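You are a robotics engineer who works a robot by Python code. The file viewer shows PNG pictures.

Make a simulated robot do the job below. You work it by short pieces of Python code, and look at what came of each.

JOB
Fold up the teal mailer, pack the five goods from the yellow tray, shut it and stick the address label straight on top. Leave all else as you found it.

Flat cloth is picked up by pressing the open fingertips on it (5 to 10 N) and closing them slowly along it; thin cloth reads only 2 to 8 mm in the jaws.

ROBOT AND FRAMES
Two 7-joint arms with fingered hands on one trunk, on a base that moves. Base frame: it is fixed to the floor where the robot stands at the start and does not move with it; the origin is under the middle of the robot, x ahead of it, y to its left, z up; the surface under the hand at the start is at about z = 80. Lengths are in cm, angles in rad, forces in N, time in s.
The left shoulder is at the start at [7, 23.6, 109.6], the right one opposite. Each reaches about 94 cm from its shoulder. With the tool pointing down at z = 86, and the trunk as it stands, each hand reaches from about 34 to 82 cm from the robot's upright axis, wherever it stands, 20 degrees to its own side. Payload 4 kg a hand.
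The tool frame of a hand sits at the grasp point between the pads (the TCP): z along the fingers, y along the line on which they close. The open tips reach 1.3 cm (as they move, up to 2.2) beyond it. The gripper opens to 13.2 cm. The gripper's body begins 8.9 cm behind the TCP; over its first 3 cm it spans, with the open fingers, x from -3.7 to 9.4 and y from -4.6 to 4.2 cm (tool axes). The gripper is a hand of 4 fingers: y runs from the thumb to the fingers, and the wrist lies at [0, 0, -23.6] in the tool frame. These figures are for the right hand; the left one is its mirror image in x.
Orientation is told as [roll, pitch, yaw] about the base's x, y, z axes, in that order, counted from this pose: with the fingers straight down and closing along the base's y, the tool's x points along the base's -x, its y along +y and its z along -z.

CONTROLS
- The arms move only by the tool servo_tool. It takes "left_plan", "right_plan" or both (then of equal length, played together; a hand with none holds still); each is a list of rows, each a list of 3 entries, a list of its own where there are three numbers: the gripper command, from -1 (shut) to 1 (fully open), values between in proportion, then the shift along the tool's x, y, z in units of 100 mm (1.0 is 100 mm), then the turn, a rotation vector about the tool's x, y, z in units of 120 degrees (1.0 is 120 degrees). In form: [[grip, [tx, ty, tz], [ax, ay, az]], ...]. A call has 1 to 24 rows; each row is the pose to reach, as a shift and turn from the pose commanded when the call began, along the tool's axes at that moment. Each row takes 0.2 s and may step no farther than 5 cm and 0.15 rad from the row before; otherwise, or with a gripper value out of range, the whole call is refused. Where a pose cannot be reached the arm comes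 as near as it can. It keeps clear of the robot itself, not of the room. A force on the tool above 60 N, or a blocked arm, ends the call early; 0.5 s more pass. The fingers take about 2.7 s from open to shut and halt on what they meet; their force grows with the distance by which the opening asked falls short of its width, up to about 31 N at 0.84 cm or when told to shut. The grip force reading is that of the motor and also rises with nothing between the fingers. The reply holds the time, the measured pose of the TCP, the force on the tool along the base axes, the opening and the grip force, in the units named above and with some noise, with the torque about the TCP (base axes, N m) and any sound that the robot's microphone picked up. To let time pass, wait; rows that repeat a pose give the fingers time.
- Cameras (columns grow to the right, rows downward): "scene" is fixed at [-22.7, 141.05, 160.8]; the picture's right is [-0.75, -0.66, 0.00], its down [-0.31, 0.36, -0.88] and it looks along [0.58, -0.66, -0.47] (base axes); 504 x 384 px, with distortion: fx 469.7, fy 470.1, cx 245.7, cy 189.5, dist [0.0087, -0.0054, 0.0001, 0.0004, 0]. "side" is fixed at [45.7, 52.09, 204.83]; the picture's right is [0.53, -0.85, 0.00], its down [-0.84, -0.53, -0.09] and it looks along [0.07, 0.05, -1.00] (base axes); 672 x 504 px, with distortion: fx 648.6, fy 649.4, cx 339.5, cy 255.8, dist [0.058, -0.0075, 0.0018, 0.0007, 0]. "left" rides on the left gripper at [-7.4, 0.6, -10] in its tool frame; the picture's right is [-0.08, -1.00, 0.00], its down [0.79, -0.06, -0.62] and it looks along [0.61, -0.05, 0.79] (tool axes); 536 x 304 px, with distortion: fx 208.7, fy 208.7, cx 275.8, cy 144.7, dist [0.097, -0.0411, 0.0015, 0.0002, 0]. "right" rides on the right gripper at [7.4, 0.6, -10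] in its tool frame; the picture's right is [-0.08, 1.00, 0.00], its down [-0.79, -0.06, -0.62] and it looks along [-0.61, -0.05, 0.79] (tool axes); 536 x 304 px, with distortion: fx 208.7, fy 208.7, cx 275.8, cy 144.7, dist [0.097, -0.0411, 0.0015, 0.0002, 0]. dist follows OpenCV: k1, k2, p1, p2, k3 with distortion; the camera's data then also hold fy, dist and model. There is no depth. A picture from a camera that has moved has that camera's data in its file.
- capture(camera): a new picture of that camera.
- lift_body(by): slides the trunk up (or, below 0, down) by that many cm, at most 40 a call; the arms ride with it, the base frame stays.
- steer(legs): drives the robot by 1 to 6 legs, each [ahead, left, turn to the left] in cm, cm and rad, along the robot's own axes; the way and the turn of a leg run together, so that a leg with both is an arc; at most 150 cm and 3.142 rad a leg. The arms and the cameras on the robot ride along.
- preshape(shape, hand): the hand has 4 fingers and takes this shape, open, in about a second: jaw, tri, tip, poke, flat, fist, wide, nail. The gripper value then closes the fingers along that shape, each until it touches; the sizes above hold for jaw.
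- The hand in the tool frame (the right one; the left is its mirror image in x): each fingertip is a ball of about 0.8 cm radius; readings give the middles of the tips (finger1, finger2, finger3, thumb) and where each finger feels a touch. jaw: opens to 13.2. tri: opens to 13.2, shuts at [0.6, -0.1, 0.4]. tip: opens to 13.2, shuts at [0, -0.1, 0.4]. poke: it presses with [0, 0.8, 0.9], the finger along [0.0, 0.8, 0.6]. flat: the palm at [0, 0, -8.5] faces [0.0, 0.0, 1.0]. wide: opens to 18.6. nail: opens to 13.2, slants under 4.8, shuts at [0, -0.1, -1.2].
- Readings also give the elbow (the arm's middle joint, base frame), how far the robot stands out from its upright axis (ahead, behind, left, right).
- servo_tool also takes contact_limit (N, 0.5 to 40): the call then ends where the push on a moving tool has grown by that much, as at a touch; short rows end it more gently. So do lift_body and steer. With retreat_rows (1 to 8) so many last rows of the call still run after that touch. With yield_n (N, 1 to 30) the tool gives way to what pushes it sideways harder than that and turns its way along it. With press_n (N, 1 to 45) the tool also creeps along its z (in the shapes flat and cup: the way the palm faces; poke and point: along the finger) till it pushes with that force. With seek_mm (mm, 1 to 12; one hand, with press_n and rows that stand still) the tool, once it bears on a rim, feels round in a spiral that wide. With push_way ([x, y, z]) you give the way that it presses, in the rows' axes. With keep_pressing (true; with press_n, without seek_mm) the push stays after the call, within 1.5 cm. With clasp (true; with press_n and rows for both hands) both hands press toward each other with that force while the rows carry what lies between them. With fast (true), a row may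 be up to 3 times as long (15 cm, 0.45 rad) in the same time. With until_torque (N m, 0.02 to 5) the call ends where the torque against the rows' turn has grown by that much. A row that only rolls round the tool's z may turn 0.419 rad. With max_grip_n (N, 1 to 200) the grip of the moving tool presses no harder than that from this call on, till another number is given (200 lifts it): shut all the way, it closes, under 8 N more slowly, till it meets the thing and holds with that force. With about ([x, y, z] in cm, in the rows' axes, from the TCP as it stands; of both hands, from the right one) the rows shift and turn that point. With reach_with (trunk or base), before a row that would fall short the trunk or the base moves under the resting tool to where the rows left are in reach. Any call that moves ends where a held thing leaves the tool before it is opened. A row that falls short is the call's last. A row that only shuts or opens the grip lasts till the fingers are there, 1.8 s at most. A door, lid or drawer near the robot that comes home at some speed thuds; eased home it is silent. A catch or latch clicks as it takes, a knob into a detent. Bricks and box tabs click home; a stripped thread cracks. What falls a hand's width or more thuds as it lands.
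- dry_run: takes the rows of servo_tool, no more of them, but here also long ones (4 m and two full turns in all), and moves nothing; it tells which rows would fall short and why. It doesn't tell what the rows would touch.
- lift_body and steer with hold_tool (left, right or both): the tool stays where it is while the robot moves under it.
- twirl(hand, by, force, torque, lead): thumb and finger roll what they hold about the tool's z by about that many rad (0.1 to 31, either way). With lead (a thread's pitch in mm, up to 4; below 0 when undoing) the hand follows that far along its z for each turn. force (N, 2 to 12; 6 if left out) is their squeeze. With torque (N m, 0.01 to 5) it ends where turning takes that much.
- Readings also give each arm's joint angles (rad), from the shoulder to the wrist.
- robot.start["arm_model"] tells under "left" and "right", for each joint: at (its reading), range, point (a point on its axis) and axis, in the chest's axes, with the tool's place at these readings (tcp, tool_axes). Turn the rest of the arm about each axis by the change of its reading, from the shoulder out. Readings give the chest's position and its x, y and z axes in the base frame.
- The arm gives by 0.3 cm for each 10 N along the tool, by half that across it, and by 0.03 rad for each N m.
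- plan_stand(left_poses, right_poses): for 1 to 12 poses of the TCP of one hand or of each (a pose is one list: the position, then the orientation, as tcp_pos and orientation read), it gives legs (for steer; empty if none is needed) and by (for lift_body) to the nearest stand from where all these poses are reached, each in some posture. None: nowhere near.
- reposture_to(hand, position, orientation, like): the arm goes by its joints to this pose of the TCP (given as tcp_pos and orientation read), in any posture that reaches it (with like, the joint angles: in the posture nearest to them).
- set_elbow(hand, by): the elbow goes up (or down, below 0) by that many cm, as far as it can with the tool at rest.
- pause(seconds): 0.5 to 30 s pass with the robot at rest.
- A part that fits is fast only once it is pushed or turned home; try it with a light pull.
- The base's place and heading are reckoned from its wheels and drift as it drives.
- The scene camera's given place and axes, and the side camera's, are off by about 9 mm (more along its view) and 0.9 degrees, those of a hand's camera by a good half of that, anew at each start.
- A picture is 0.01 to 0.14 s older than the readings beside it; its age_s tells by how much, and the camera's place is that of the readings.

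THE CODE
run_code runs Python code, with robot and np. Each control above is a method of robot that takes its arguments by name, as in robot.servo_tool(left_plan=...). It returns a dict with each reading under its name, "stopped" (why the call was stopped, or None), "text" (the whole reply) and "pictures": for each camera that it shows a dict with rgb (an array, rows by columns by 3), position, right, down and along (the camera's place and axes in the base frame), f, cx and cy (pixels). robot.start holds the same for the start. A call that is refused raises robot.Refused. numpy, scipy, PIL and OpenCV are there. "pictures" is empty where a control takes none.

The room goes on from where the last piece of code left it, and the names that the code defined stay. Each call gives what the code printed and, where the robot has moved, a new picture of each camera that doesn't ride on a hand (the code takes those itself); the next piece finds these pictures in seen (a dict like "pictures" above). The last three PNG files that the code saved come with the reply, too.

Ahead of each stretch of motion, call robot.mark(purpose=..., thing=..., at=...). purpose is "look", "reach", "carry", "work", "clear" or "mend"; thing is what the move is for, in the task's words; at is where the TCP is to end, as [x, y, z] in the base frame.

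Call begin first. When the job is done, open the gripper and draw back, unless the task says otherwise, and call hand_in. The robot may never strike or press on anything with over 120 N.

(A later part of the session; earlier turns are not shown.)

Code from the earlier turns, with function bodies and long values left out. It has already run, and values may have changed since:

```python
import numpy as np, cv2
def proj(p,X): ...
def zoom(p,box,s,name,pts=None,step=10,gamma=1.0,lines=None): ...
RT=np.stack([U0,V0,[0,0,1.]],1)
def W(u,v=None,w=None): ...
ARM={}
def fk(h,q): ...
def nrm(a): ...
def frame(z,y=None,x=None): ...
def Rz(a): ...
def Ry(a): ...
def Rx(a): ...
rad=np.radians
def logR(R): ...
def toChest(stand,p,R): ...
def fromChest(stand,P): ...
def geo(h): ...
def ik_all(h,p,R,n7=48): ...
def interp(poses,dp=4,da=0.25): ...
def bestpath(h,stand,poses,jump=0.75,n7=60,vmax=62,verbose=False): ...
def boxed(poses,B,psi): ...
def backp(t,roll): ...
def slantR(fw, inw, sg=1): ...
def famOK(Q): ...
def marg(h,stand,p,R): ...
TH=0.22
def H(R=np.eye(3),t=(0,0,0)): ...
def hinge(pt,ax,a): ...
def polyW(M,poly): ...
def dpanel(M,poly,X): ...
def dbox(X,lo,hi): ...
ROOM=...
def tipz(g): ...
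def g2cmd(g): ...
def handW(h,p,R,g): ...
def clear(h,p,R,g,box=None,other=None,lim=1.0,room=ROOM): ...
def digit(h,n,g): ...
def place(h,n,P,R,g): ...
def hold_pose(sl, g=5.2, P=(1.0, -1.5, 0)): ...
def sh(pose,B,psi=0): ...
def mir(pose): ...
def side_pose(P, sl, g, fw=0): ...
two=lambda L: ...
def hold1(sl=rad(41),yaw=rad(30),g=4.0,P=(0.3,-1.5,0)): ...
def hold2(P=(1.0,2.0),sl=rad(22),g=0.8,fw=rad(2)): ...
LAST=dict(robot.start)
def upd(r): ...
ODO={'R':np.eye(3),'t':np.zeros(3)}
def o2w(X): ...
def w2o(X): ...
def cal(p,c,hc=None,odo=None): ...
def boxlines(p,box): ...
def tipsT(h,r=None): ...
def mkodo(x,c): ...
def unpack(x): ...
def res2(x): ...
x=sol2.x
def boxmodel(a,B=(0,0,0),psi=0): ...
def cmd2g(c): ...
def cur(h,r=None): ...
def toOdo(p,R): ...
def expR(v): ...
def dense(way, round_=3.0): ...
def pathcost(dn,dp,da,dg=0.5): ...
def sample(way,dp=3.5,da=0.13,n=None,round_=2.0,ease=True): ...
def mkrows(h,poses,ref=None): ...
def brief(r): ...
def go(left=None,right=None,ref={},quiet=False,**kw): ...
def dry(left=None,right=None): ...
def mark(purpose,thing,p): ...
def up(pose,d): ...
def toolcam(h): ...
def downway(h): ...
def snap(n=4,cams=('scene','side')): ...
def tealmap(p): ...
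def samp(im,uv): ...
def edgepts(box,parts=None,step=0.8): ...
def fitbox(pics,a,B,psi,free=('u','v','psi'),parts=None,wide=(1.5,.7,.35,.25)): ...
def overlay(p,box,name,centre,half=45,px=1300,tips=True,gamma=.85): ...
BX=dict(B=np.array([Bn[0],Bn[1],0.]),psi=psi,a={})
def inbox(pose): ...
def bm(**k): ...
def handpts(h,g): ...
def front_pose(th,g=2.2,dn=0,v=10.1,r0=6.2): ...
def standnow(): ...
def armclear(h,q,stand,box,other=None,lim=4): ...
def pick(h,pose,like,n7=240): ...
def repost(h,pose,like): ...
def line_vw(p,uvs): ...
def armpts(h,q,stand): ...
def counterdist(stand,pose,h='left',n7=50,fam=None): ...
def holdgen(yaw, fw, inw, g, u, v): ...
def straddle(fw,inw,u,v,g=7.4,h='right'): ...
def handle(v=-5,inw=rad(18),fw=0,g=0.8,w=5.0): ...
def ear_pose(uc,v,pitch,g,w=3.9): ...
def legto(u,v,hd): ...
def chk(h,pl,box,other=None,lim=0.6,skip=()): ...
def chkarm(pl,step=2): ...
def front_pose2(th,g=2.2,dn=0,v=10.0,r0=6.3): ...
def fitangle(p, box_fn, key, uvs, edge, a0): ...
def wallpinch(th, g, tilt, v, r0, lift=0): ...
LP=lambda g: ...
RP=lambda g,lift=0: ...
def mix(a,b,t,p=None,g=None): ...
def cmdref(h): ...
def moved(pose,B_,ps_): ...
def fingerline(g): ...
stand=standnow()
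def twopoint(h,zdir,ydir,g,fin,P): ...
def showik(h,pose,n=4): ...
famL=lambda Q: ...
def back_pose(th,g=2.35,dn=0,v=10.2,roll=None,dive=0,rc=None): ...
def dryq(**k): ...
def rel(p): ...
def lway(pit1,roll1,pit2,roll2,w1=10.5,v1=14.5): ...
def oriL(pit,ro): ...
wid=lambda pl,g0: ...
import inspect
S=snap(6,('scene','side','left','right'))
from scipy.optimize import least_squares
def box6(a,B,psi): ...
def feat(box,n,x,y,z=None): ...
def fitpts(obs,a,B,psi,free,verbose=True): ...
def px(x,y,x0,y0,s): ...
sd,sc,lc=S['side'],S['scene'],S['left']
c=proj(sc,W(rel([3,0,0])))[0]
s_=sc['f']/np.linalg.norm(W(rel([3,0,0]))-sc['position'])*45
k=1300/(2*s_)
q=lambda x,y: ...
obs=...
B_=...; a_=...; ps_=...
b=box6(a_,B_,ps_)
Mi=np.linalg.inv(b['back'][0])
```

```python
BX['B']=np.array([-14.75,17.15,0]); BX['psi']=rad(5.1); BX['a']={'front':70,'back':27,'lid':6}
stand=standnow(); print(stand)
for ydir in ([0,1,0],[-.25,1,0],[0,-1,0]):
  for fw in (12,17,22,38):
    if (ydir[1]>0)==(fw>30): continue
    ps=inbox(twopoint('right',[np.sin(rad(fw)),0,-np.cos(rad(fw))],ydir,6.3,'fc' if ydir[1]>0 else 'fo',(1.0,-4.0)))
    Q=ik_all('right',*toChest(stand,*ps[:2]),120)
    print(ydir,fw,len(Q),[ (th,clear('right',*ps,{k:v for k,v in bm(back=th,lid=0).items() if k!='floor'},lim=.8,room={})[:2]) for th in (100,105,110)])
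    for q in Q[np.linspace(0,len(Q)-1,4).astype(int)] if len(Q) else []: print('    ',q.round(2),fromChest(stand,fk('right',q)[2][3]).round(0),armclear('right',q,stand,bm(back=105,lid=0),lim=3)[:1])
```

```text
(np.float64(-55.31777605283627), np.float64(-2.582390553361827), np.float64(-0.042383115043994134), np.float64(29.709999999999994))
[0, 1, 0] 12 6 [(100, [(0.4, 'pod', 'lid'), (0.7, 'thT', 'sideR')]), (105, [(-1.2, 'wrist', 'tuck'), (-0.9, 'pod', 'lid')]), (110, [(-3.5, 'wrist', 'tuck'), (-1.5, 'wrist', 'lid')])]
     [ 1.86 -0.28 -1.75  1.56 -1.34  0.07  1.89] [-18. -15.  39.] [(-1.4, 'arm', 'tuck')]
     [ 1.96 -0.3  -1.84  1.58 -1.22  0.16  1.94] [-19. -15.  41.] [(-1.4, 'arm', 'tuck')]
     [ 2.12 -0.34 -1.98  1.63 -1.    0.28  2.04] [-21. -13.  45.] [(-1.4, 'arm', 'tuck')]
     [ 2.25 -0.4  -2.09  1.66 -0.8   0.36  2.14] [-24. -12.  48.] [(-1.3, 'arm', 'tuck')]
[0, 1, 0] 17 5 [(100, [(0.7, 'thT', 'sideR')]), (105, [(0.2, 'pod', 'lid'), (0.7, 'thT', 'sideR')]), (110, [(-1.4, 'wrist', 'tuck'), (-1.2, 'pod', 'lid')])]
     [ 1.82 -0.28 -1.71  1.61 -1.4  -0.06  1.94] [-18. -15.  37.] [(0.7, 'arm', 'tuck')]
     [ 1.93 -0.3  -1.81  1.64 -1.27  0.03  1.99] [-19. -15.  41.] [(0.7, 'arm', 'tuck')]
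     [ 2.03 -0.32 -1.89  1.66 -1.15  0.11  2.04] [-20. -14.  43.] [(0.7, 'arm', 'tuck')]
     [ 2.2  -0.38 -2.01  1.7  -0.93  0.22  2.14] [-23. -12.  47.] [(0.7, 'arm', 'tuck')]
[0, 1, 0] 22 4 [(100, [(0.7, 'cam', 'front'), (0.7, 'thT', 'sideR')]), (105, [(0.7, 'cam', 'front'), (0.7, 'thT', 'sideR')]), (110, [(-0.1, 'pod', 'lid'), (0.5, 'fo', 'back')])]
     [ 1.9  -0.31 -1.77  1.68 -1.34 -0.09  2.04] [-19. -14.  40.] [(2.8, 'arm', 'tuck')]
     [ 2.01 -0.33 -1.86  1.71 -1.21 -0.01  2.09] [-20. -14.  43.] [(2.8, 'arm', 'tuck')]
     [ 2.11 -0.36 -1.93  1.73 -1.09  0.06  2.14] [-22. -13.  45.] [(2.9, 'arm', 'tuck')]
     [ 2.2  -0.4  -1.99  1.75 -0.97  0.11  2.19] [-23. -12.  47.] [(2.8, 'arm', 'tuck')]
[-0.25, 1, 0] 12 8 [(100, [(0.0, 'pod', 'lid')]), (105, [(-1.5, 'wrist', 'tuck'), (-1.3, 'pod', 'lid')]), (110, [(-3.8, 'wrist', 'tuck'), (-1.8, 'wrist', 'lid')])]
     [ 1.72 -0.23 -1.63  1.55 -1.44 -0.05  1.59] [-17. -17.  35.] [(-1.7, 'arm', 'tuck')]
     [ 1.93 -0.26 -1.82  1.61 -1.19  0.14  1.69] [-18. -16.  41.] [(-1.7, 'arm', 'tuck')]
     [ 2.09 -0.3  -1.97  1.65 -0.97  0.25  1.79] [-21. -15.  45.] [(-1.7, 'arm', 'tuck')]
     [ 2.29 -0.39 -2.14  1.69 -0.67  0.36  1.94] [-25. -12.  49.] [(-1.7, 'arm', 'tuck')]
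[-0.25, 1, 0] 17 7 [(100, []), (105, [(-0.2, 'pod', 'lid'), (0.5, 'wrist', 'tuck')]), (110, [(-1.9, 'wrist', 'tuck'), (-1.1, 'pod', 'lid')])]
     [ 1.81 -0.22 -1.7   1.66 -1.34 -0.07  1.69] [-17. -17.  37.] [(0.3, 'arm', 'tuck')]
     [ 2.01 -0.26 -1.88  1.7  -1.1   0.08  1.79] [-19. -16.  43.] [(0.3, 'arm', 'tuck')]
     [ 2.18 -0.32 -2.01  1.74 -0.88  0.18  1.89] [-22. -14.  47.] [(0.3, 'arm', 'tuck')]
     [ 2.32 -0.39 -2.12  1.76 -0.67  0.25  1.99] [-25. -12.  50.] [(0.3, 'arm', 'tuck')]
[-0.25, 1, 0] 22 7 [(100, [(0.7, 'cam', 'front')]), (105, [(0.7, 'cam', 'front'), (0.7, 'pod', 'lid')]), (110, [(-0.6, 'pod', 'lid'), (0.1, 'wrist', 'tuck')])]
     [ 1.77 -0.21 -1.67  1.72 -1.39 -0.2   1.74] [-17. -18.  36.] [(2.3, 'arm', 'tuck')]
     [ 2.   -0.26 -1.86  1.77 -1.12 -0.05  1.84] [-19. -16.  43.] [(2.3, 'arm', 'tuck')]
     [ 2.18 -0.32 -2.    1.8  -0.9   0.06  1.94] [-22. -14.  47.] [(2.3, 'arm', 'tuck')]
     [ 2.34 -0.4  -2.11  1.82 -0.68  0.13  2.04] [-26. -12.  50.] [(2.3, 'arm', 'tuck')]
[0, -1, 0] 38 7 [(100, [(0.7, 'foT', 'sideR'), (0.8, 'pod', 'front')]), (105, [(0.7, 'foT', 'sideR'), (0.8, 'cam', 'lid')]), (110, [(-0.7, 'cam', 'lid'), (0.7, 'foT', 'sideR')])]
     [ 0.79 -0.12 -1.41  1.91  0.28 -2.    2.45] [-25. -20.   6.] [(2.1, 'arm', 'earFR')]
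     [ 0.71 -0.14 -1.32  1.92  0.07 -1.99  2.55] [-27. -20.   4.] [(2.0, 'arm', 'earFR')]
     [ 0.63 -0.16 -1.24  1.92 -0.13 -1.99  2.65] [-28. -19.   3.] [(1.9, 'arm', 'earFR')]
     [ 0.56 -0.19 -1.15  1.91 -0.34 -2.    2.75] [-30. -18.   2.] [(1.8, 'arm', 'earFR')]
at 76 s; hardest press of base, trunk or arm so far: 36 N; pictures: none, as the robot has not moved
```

```python
L0=cur('left'); L1=up(L0,[0.15,0.75,-3.45])
plL=sample([L0,L1],dp=1.3); print(len(plL),dryq(left=plL))
b=bm(); Mi=np.linalg.inv(b['back'][0])
for k in ('fc','fm','fo','th'): print(k,(Mi[:3,:3]@(L1[0]+L1[1]@digit('left',k,2.35))+Mi[:3,3]).round(2),(L1[0]+L1[1]@digit('left',k,2.35)).round(2))
print(clear('left',*L1,b,lim=.8))
HR=inbox(twopoint('right',[np.sin(rad(20)),0,-np.cos(rad(20))],[-.12,1,0],6.3,'fc',(1.6,-7.0)))
print([ (th,clear('right',*HR,{k:v for k,v in bm(back=th,lid=0).items() if k not in('floor','sideR')},lim=1,room={})[:3]) for th in (100,105,108)])
R0=cmdref('right')
way=[R0,mix(R0,HR,0.03,p=R0[0]+[0,.3,2.2]),mix(R0,HR,.55,p=(R0[0]+HR[0])/2+[0.5,0,3.0]),mix(R0,HR,.97,p=HR[0]+[0,-.2,2.0]),up(HR,.4)]
plR=sample(way); print(len(plR),dryq(right=plR)); chk('right',plR[2:-1],bm(),handW('left',*L1),lim=1.0)
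sc_,path=bestpath('right',stand,[p[:2] for p in plR]); print(sc_); print(path.round(2)[::3] if sc_ is not None else path)
```

```text
4 every row is in reach
fc [17.49  9.57 -0.11] [ 0.86 28.15  4.33]
fm [16.13  9.83 -1.95] [ 0.46 28.38  2.08]
fo [14.77 10.09 -3.78] [ 0.06 28.6  -0.17]
th [12.26 10.44  1.  ] [-4.36 28.56  2.95]
[(-0.5, 'fcT', 'lid'), (-0.2, 'fc', 'lid'), (0.0, 'fc', 'dustL'), (-0.0, 'thT', 'back'), (0.2, 'th', 'back'), (0.3, 'fcT', 'dustL'), (0.3, 'th', 'earBL'), (0.5, 'thT', 'earBL')]
[(100, []), (105, [(0.0, 'pod', 'lid'), (0.9, 'foT', 'back'), (1.0, 'fo', 'back')]), (108, [(-0.7, 'pod', 'lid'), (0.1, 'wrist', 'tuck'), (0.5, 'palm', 'lid')])]
14 every row is in reach
right 11 rows; near: []
0.16576741094031466
[[ 1.65  0.84 -1.81  1.99 -0.69  0.43  2.39]
 [ 1.83  0.61 -1.88  1.98 -0.77  0.35  2.29]
 [ 1.95  0.37 -1.91  1.95 -0.86  0.27  2.19]
 [ 2.02  0.1  -1.89  1.9  -0.98  0.16  2.08]
 [ 2.09 -0.18 -1.9   1.82 -1.07  0.07  1.98]]
at 76 s; hardest press of base, trunk or arm so far: 36 N; pictures: scene, side
```

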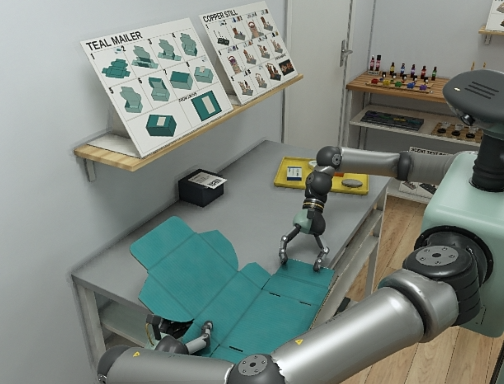

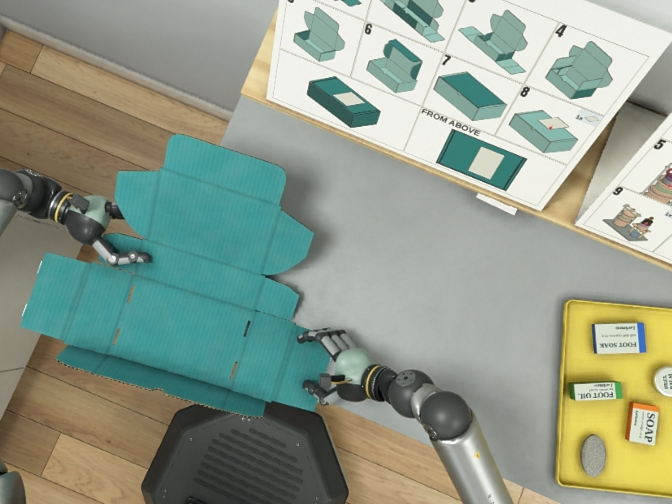

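```python
def tq(h): return (ODO['R']@np.array(LAST[h+'_torque'])@RT).round(3)
mark('mend','teal mailer: lay the lifted side back on the table',L1[0])
r=go(left=plL); print(tq('left'),LAST['left_fingertips'],LAST['left_touch'])
S=snap(4,('scene','side','left'))
overlay(S['side'],bm(),'a.png',rel([3,0,0]),half=42)
zoom(S['left'],(0,0,536,304),2.4,'b.png',step=40,lines=boxlines(S['left'],bm()))
```

```text
t 77.8 stopped: None
  left T [-1.75 28.75  2.65] z [-0.04 -1.   -0.09] F [2.8 0.9 1.3] open 3.11 gf 1.7 q [ 1.26  1.08 -1.7   1.05 -0.98  1.55  1.92] elb [-28.  49.  24.]
  right T [-10.56  -7.26   2.41] z [-0.11  0.74 -0.67] F [-1.9  0.2 20.8] open 6.72 gf 0.8 q [ 1.02  0.78 -0.99  1.94 -1.22  0.25  2.21] elb [-27. -50.  17.]
  > left_touch: [[-2.72, 2.45, 0.62], -, -, [0.61, -2.13, 0.38]]
  > right_touch: [-, -, [-2.81, 4.48, 1.5], [-0.6, -4.93, 1.33]]
  > left joints allow a turn about the tool's z of: [6.283, -1.745]
  > hardest press of base, trunk or arm so far: 36 N
  > stops so far: 1
[-0.031  0.341  0.12 ] [[-2.35, 2.89, 0.61], [0.0, 2.34, 0.46], [2.29, 2.44, 0.53], [-0.06, -2.49, 0.37]] [[-2.72, 2.45, 0.62], None, None, [0.61, -2.13, 0.38]]
at 78 s; hardest press of base, trunk or arm so far: 36 N; pictures: scene, side, a.png, b.png
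```

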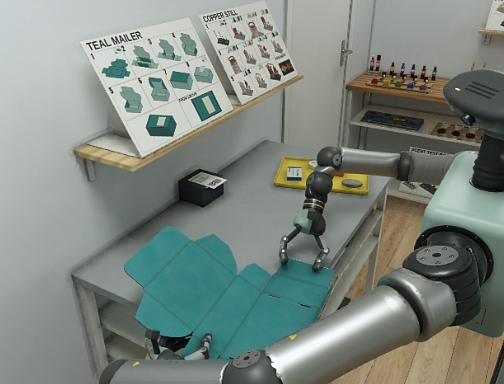

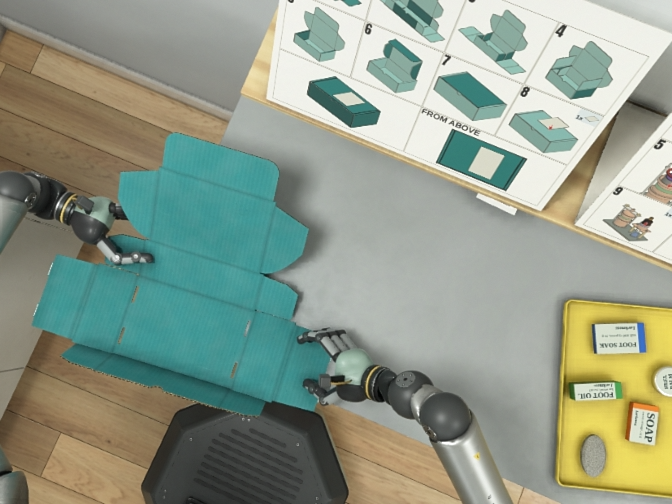

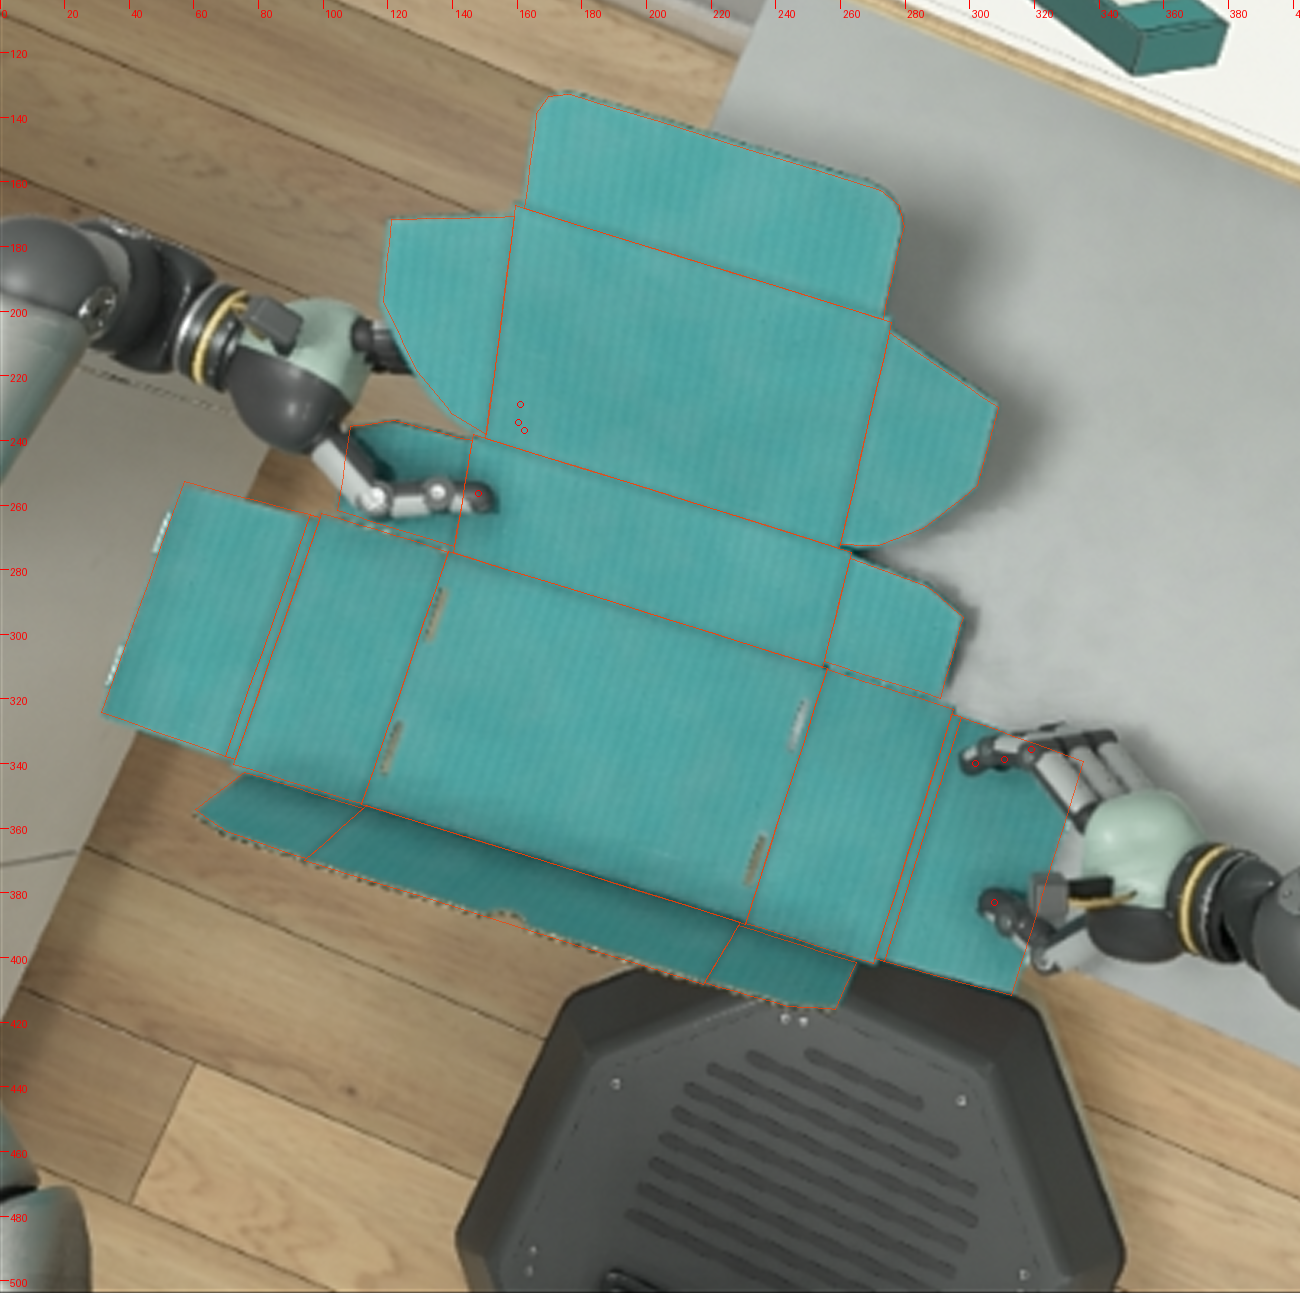

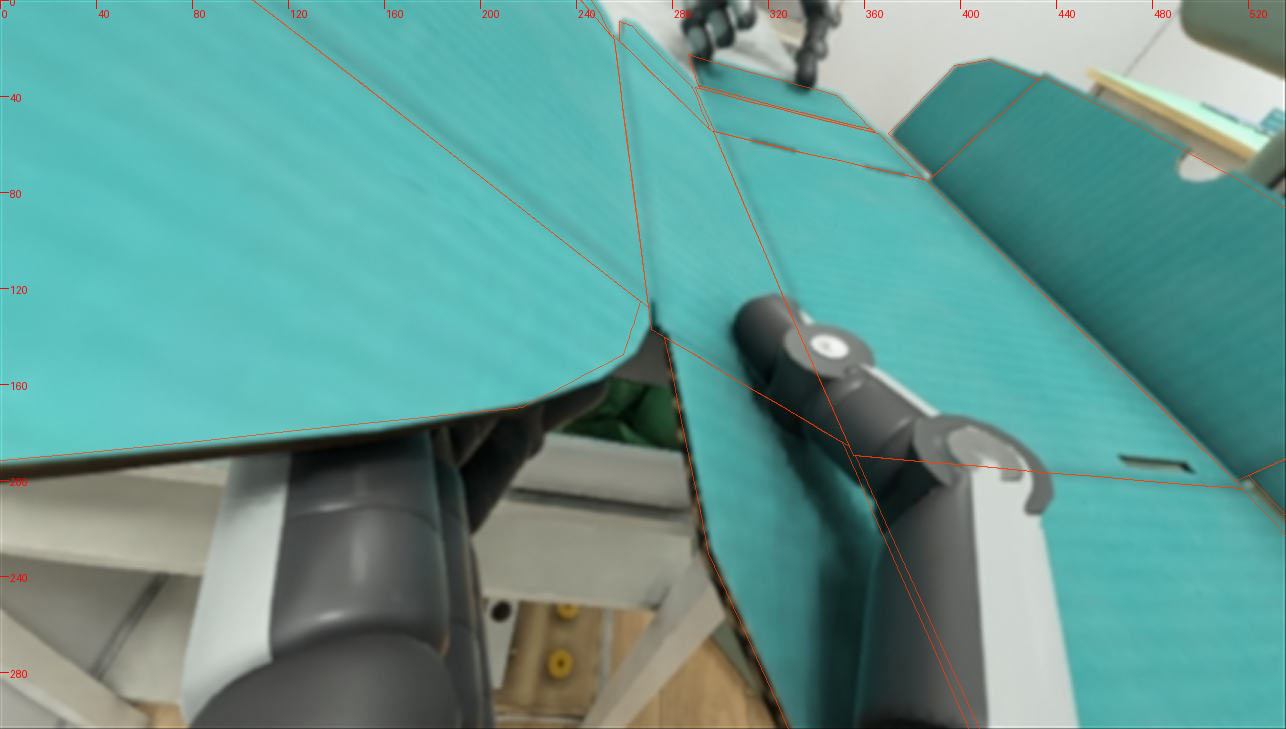

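```python
names=[k for k,v in globals().items() if not k.startswith('_') and not callable(v) and not inspect.ismodule(v)]
print(names)
for k in names:
    v=globals()[k]
    if isinstance(v,dict) and 'left_torque' in v: print(k,v.get('clock'),v['left_force'],v['left_torque'],v['right_force'],v['right_torque'])
for i in range(4):
    r=robot.capture(camera='left'); print({k:r.get(k) for k in ('clock','left_force','left_torque','right_force','right_torque')})
print(LAST['text'])
```

```text
['robot', 'seen', 'pics', 'c', 'r', 'p', 'S0', 'D0', 'L0', 'R0', 'a', 'b', 'R_BASE', 'F', 'blanknames', 'st', 'tl', 'tr', 'CT', 'cams', 'names', 'X0', 'sol', 'PX', 'n', 'CAL', 'P', 'uv', 'S', 'D', 'pairs', 'dv', 'th0', 'U0', 'V0', 'vc', 'uc', 'O0', 'RT', 'X', 'e', 'z', 'ctR', 'ctL', 'x', 'AM', 'ARM', 'h', 'm', 'ax', 'TA', 'CA', 'Rw', 'R', 'Z', 'rng', 'B', 'Lposes', 't0', 'stand', 'sols', 'q0', 'o', 'Lc', 'p1', 'p2', 'tv', 'd', 'G', 'Q', 'q', 'pp', 'RR', 'Z3', 'seqB', 'seqF', 'seqE', 'seqS', 'psi', 's', 'path', 'fw', 'TH', 'ROOM', 'GT', 'ZT', 'hp', 'th', 'hp2', 'sideL', 'earL', 'Lb', 'Lf', 'Rs', 'B2', 'holdL', 'LAST', 'leg', 'S1', 'D1', 'L1', 'R1', 'st1', 'HC', 'ODO', 'b0', 'tl1', 'tr1', 'CT1', 'SIL', 'NOM', 'I_ODO', 'c1', 'sol2', 'hc', 'od', 'cs', 'DIM', 'GRIP', 'h0', 'pl', 'R2', 'tc', 'xx', 'tgt', 'Bn', 'B1', 'hh', 'Rv', 'hv', 'h1', 'dB_', 'R3', 'BX', 'hF', 'stage', 'q1', 't', 'r_', 'off', 'worst', 'wa', 'L2', 'La', 'Lb_', 'o1', 'd1', 'o2', 'd2', 'a_', 'b_', 'Bc', 'res_', 'bx', 'bx2', 'yaw', 'inw', 'g', 'u', 'Bn0', 'SEQ', 'k', 'w1', 'w2', 'w3', 'arc', 'F0', 'ths', 'B_', 'ps_', 'hF2', 'nm_', 'wayR', 'plR', 'endL', 'endR', 'dL', 'dR', 'plL', 'n_', 'cl', 'cr', 'pit', 'M', 'v', 'holdR', 'ps', 'e1', 'e2', 'e3', 'wayL', 'Rm', 'pl2', 't_', 'im1', 'im2', 'im', 'sd', 'sc', 'lc', 'obs', 's_', 'Mi',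 'ydir', 'HR', 'way', 'sc_']
r 77.8 [2.6, 1.4, 1.3] [-0.09, 0.33, 0.12] [-1.9, -0.1, 20.8] [-0.21, 0.6, 0.11]
st 0.0 [-0.5, 0.1, 0.6] [0.0, 0.01, 0.0] [-0.3, -0.3, -0.1] [0.02, -0.05, -0.01]
LAST 77.8 [2.6, 1.4, 1.3] [-0.09, 0.33, 0.12] [-1.9, -0.1, 20.8] [-0.21, 0.6, 0.11]
st1 4.0 [0.1, -0.3, -0.8] [0.01, -0.02, -0.01] [0.5, -0.4, 0.5] [0.0, -0.01, 0.01]
{'clock': None, 'left_force': None, 'left_torque': None, 'right_force': None, 'right_torque': None}
{'clock': None, 'left_force': None, 'left_torque': None, 'right_force': None, 'right_torque': None}
{'clock': None, 'left_force': None, 'left_torque': None, 'right_force': None, 'right_torque': None}
{'clock': None, 'left_force': None, 'left_torque': None, 'right_force': None, 'right_torque': None}
clock: 77.8
left_tcp_pos: [38.09, 88.08, 82.65]
left_orientation: [-1.127, -1.37, -0.298]
left_force: [2.6, 1.4, 1.3]
left_torque: [-0.09, 0.33, 0.12]
left_grip_width: 3.11
left_gripper_force: 1.7
left_shape: jaw
left_fingertips: [[-2.35, 2.89, 0.61], [0.0, 2.34, 0.46], [2.29, 2.44, 0.53], [-0.06, -2.49, 0.37]]
left_touch: [[-2.72, 2.45, 0.62], -, -, [0.61, -2.13, 0.38]]
left_joint angles: [1.265, 1.075, -1.703, 1.047, -0.979, 1.553, 1.923]
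left_elbow: [8.55, 103.1, 103.83]
right_tcp_pos: [35.7, 51.08, 82.41]
right_orientation: [0.266, 0.807, -0.891]
right_force: [-1.9, -0.1, 20.8]
right_still pressing with: 20
right_torque: [-0.21, 0.6, 0.11]
right_grip_width: 6.72
right_gripper_force: 0.8
right_shape: jaw
right_fingertips: [[2.3, 4.15, 0.47], [-0.05, 4.11, 0.5], [-2.29, 4.44, 0.57], [0.02, -4.29, 0.38]]
right_touch: [-, -, [-2.81, 4.48, 1.5], [-0.6, -4.93, 1.33]]
right_joint angles: [1.016, 0.785, -0.991, 1.941, -1.218, 0.25, 2.208]
right_elbow: [26.82, 6.12, 97.37]
left joints allow a turn about the tool's z of: [6.283, -1.745]
trunk travel left (down, up): [-57.6, 36.4]
robot x, y, heading: [-9.45, 47.56, 0.133]
stands out: [59.3, 28.8, 61.5, 54.2]
chest position: [-9.2, 47.83, 109.71]
chest axes: [[0.9911, 0.1328, -0.0018], [-0.1328, 0.9911, -0.001], [0.0016, 0.0012, 1.0]]
hardest press of base, trunk or arm so far: 36 N
stops so far: 1
at 78 s; hardest press of base, trunk or arm so far: 36 N; pictures: none, as the robot has not moved
```

```python
def rotabout(pose,P,axis,ang):
    M=expR(nrm(np.asarray(axis,float))*ang); return (P+M@(pose[0]-P),M@pose[1],pose[2])
def hingeB(): return rel([7.75,0,TH/2]),Rz(BX['psi'])@np.array([0,-1.,0])
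def moment(h,P,axis):
    F=ODO['R']@np.array(LAST[h+'_force'])@RT; return float((tq(h)+np.cross((cur(h)[0]-P)/100,F))@nrm(np.asarray(axis,float)))
Lk=cur('left'); Ph,ah=hingeB(); print('moment now',moment('left',Ph,ah))
pl=[rotabout(Lk,Ph,ah,rad(d)) for d in (3,9,16,23,28,30)]
print(dryq(left=pl)); chkarm(pl)
mark('work','teal mailer: fold up the back wall',pl[-1][0])
r=go(left=pl); print('moment',moment('left',Ph,ah),tq('left'),tq('right'),LAST['left_fingertips'])
S=snap(4,('scene','side','left'))
overlay(S['side'],bm(back=57),'a.png',rel([3,0,0]),half=42)
zoom(S['left'],(0,0,536,304),2.4,'b.png',step=40,lines=boxlines(S['left'],bm(back=57)))
```

```text
moment now -0.33443976837009814
every row is in reach
counter clearance (any elbow) [5.8, 5.4, 4.9]
t 79.4 stopped: None
  left T [-3.72 28.48  5.36] z [ 0.02 -0.99 -0.14] F [1.  1.8 2.2] open 3.24 gf 3.2 q [ 1.04  1.28 -1.32  1.35 -0.84  1.32  1.68] elb [-35.  52.  24.]
  right T [-10.55  -7.28   2.41] z [-0.11  0.74 -0.67] F [-1.6 -0.  19.9] open 6.79 gf 0.3 q [ 1.02  0.78 -0.99  1.94 -1.22  0.25  2.21] elb [-27. -50.  17.]
  > left_touch: [[-2.62, 2.47, 0.58], -, -, [0.61, -1.98, 0.37]]
  > right_touch: [-, -, [-2.88, 4.53, 1.42], [-0.53, -4.96, 1.32]]
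  > left joints allow a turn about the tool's z of: [6.283, -1.745]
  > hardest press of base, trunk or arm so far: 36 N
  > stops so far: 1
moment -0.28195676020794697 [-0.109  0.304  0.1  ] [-0.115  0.67   0.1  ] [[-2.35, 2.89, 0.61], [-0.07, 2.18, 0.48], [2.34, 2.2, 0.4], [0.05, -2.45, 0.34]]
at 79 s; hardest press of base, trunk or arm so far: 36 N; pictures: scene, side, a.png, b.png
```

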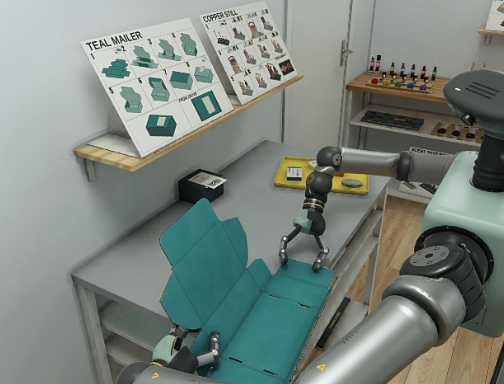

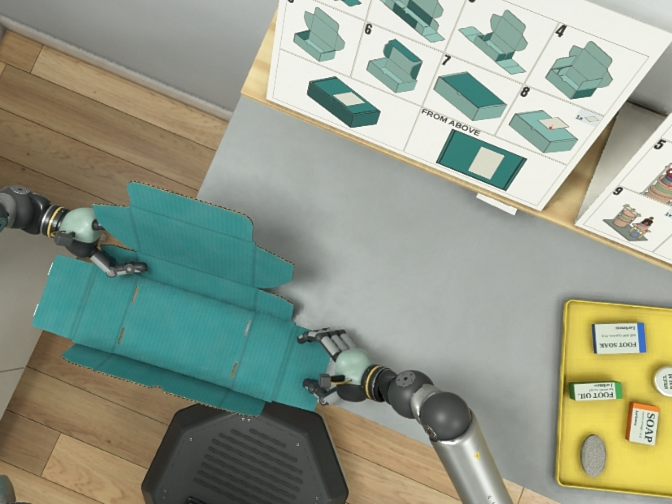

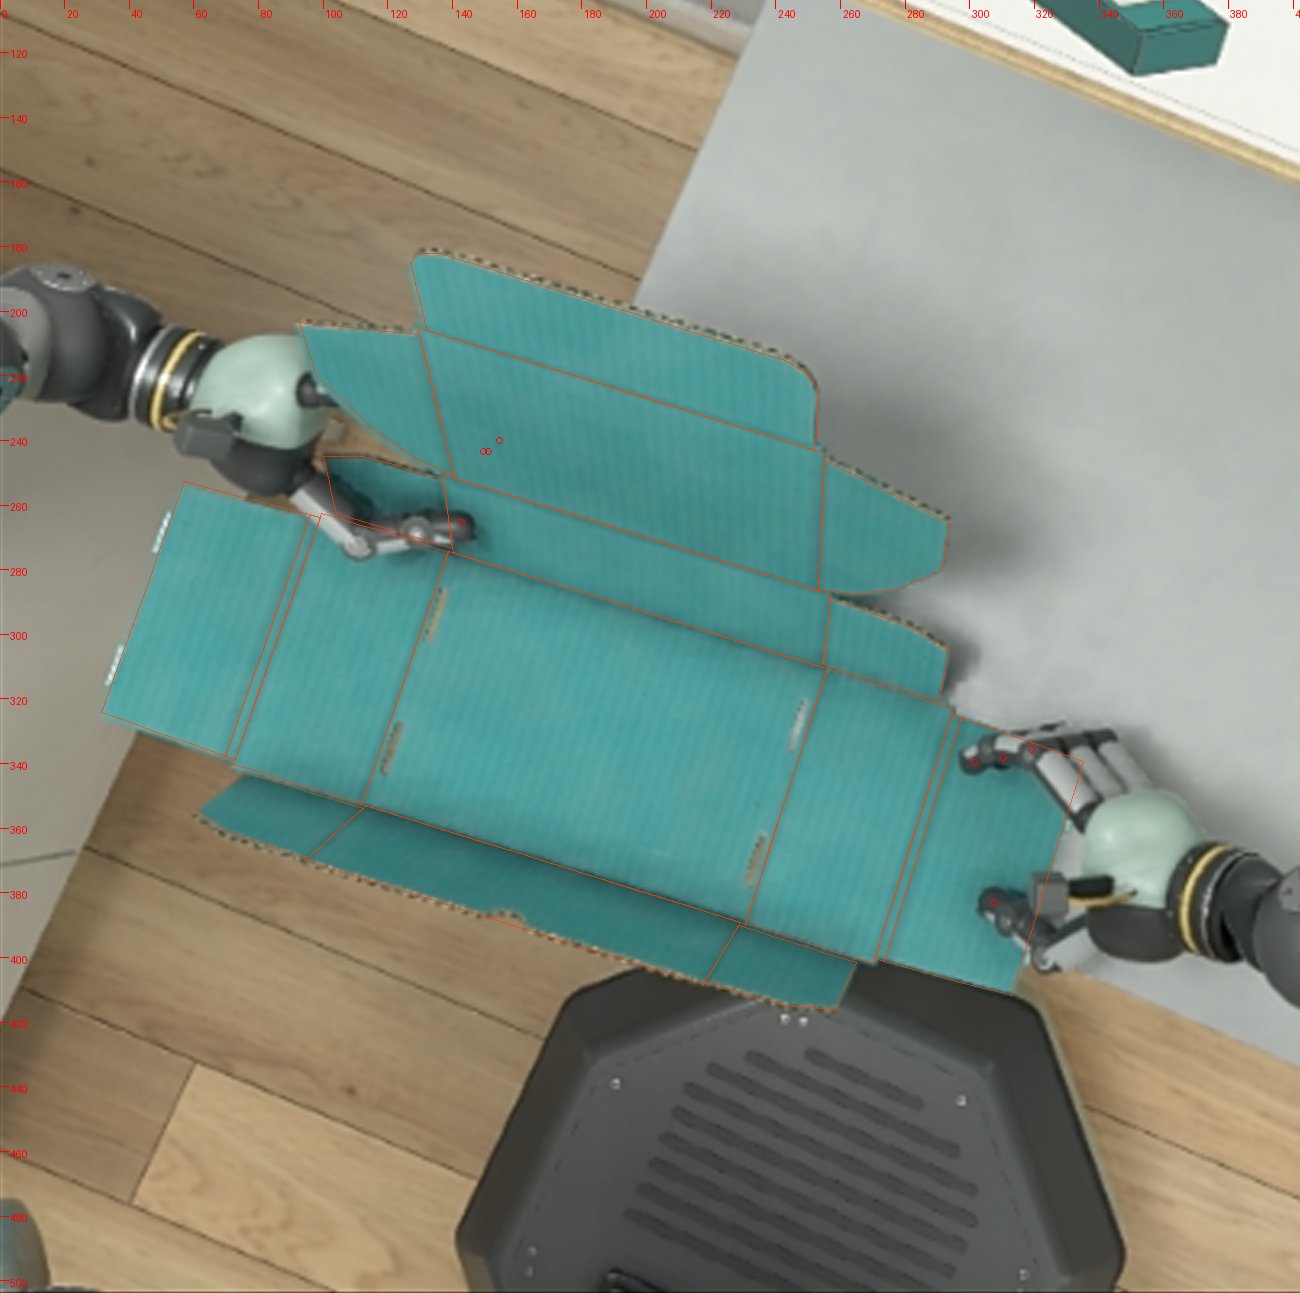

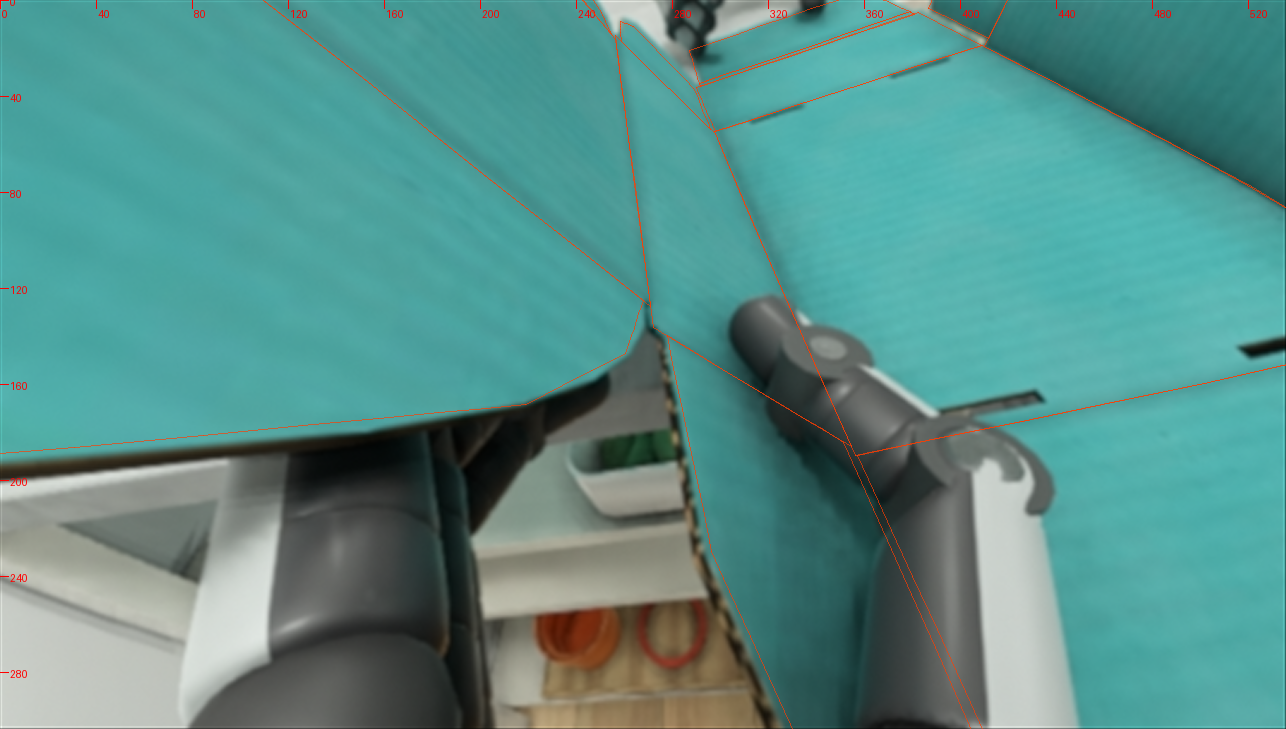

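```python
def wallfr(th):
    t=rad(th); return np.array([np.cos(t),0,np.sin(t)]),np.array([-np.sin(t),0,np.cos(t)])
def couple(th,g,lam,tilt,rt,vt,nt=0.92):
    r_,n_=wallfr(th); l=rad(lam); ti=rad(tilt)
    R=expR(n_*0)@frame([0,-1,0],y=np.sin(l)*r_-np.cos(l)*n_)
    Mt=expR(nrm(np.cross([0,-1,0],-r_))*ti); R=Mt@R
    return place('left','th',np.array([7.75,vt,TH/2])+rt*r_+nt*n_,R,g)
def unbox(ps): M=Rz(-BX['psi']); return (M@(ps[0]-BX['B']),M@ps[1],ps[2])
c=unbox(cur('left')); r_,n_=wallfr(57)
tp=c[0]+c[1]@digit('left','th',2.35)-np.array([7.75,0,TH/2]); print('thumb r,n,v',tp@r_,tp@n_,tp[1],'lam',np.degrees(np.arctan2(c[1][:,1]@r_,-c[1][:,1]@n_)),'tilt',np.degrees(np.arcsin(-c[1][:,2]@r_)))
rt0,nt0,vt0=tp@r_,tp@n_,tp[1]
def cp(th):
    f=lambda a,b,t0=57,t1=122:float(np.interp(th,[t0,t1],[a,b]))
    return inbox(couple(th,f(2.35,1.45),f(52,33),f(9,16),f(rt0,rt0+.25),f(vt0,vt0+.2),nt0))
print((cp(57)[0]-cur('left')[0]).round(2),np.degrees(logR(cp(57)[1].T@cur('left')[1])).round(1))
ths=[61,69,78,87,96,105,113,121,128,132,134]
pl=[cp(t) for t in ths]; print(dryq(left=pl)); chkarm(pl)
chk('left',pl,lambda i:bm(back=ths[i],lid=4),handW('right',*cur('right')),lim=.7)
for t in (57,96,134):
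    ps=unbox(cp(t)); r_,n_=wallfr(t); print(t,[(k,np.round([(x:=ps[0]+ps[1]@digit('left',k,ps[2])-np.array([7.75,0,TH/2]))@r_,x@n_,x[1]],2).tolist()) for k in ('fc','fm','th')])
print(clear('right',*cur('right'),{k:v for k,v in bm(back=134,lid=10).items() if k in('lid','dustR','tuck','earBR')},lim=4,room={}))
```

```text
thumb r,n,v 4.648808478283188 0.8374461221496098 10.178931441033455 lam 52.35666999047161 tilt 8.57427044146042
[ 0.02 -0.04 -0.03] [-1.1  0.7  0.6]
every row is in reach
counter clearance (any elbow) [4.8, 6.4, 3.8, 4.6, 4.5, 4.5]
left 11 rows; near: [(-0.4, 0, 'fcT', 'lid'), (-0.2, 8, 'fcT', 'back'), (-0.1, 0, 'fc', 'lid'), (-0.1, 0, 'thT', 'back'), (-0.1, 10, 'th', 'sideL'), (0.2, 0, 'fc', 'dustL'), (0.2, 0, 'th', 'back'), (0.2, 0, 'th', 'earBL'), (0.4, 7, 'fc', 'back'), (0.5, 4, 'thT', 'earBL')]
57 [('fc', [9.85, -0.37, 9.25]), ('fm', [8.45, -2.18, 9.48]), ('th', [4.65, 0.84, 10.18])]
96 [('fc', [8.9, -0.57, 9.24]), ('fm', [7.2, -2.06, 9.63]), ('th', [4.8, 0.84, 10.3])]
134 [('fc', [8.35, -0.51, 9.29]), ('fm', [6.49, -1.76, 9.82]), ('th', [4.9, 0.84, 10.38])]
[(2.6, 'fcT', 'earBR'), (3.2, 'fc', 'earBR'), (3.8, 'fmT', 'earBR')]
at 79 s; hardest press of base, trunk or arm so far: 36 N; pictures: scene, side
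```

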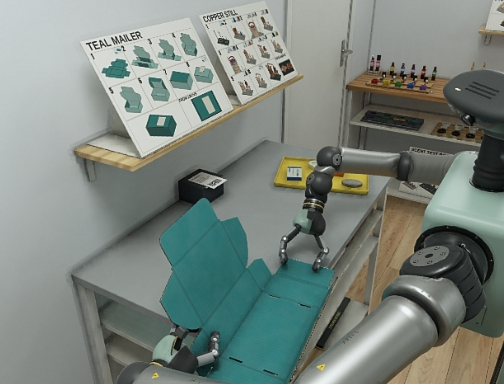

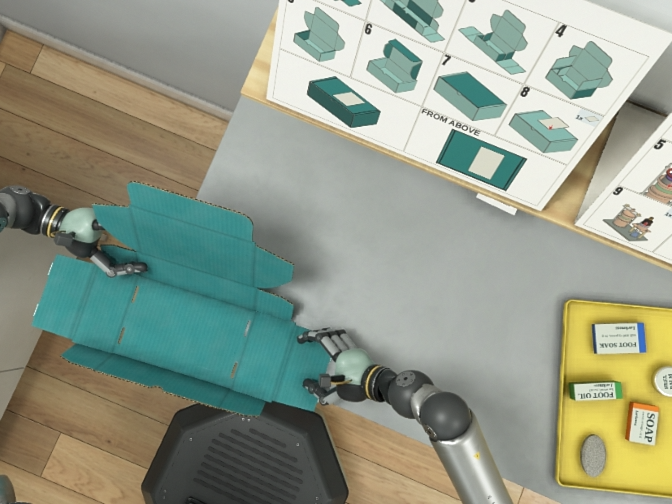

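```python
mark('work','teal mailer: crease the back wall',pl[-1][0])
r=go(left=pl,until_torque=0.3); print('moment',moment('left',Ph,ah),tq('left'),tq('right'),LAST['left_fingertips'])
S=snap(4,('scene','side','left'))
overlay(S['side'],bm(back=132),'a.png',rel([0,0,0]),half=42)
zoom(S['left'],(0,0,536,304),2.4,'b.png',step=40,lines=boxlines(S['left'],bm(back=132)))
```

```text
t 82.1 stopped: None
  left T [-11.77  28.01   4.71] z [ 0.28 -0.94 -0.2 ] F [ 1.5 -0.8  2.9] open 1.39 gf 1.5 q [ 0.7   1.7  -1.38  1.9   0.12  0.99  1.24] elb [-46.  55.  31.]
  right T [-10.53  -7.28   2.41] z [-0.11  0.74 -0.67] F [-2.2  0.4 19.2] open 6.77 gf 0.4 q [ 1.02  0.78 -0.99  1.94 -1.22  0.25  2.21] elb [-27. -50.  17.]
  > left_touch: [[-2.58, 1.31, 0.66], -, -, [0.39, -0.79, 0.3]]
  > right_touch: [-, -, [-2.81, 4.6, 1.38], [-0.51, -4.82, 1.3]]
  > left joints allow a turn about the tool's z of: [4.189, -1.745]
  > hardest press of base, trunk or arm so far: 36 N
  > stops so far: 1
moment -0.35852461206778435 [-0.039  0.18   0.01 ] [-0.107  0.659  0.05 ] [[-2.26, 1.93, 0.59], [-0.01, 1.26, 0.52], [2.3, 1.43, 0.5], [0.01, -1.4, 0.24]]
at 82 s; hardest press of base, trunk or arm so far: 36 N; pictures: scene, side, a.png, b.png
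```

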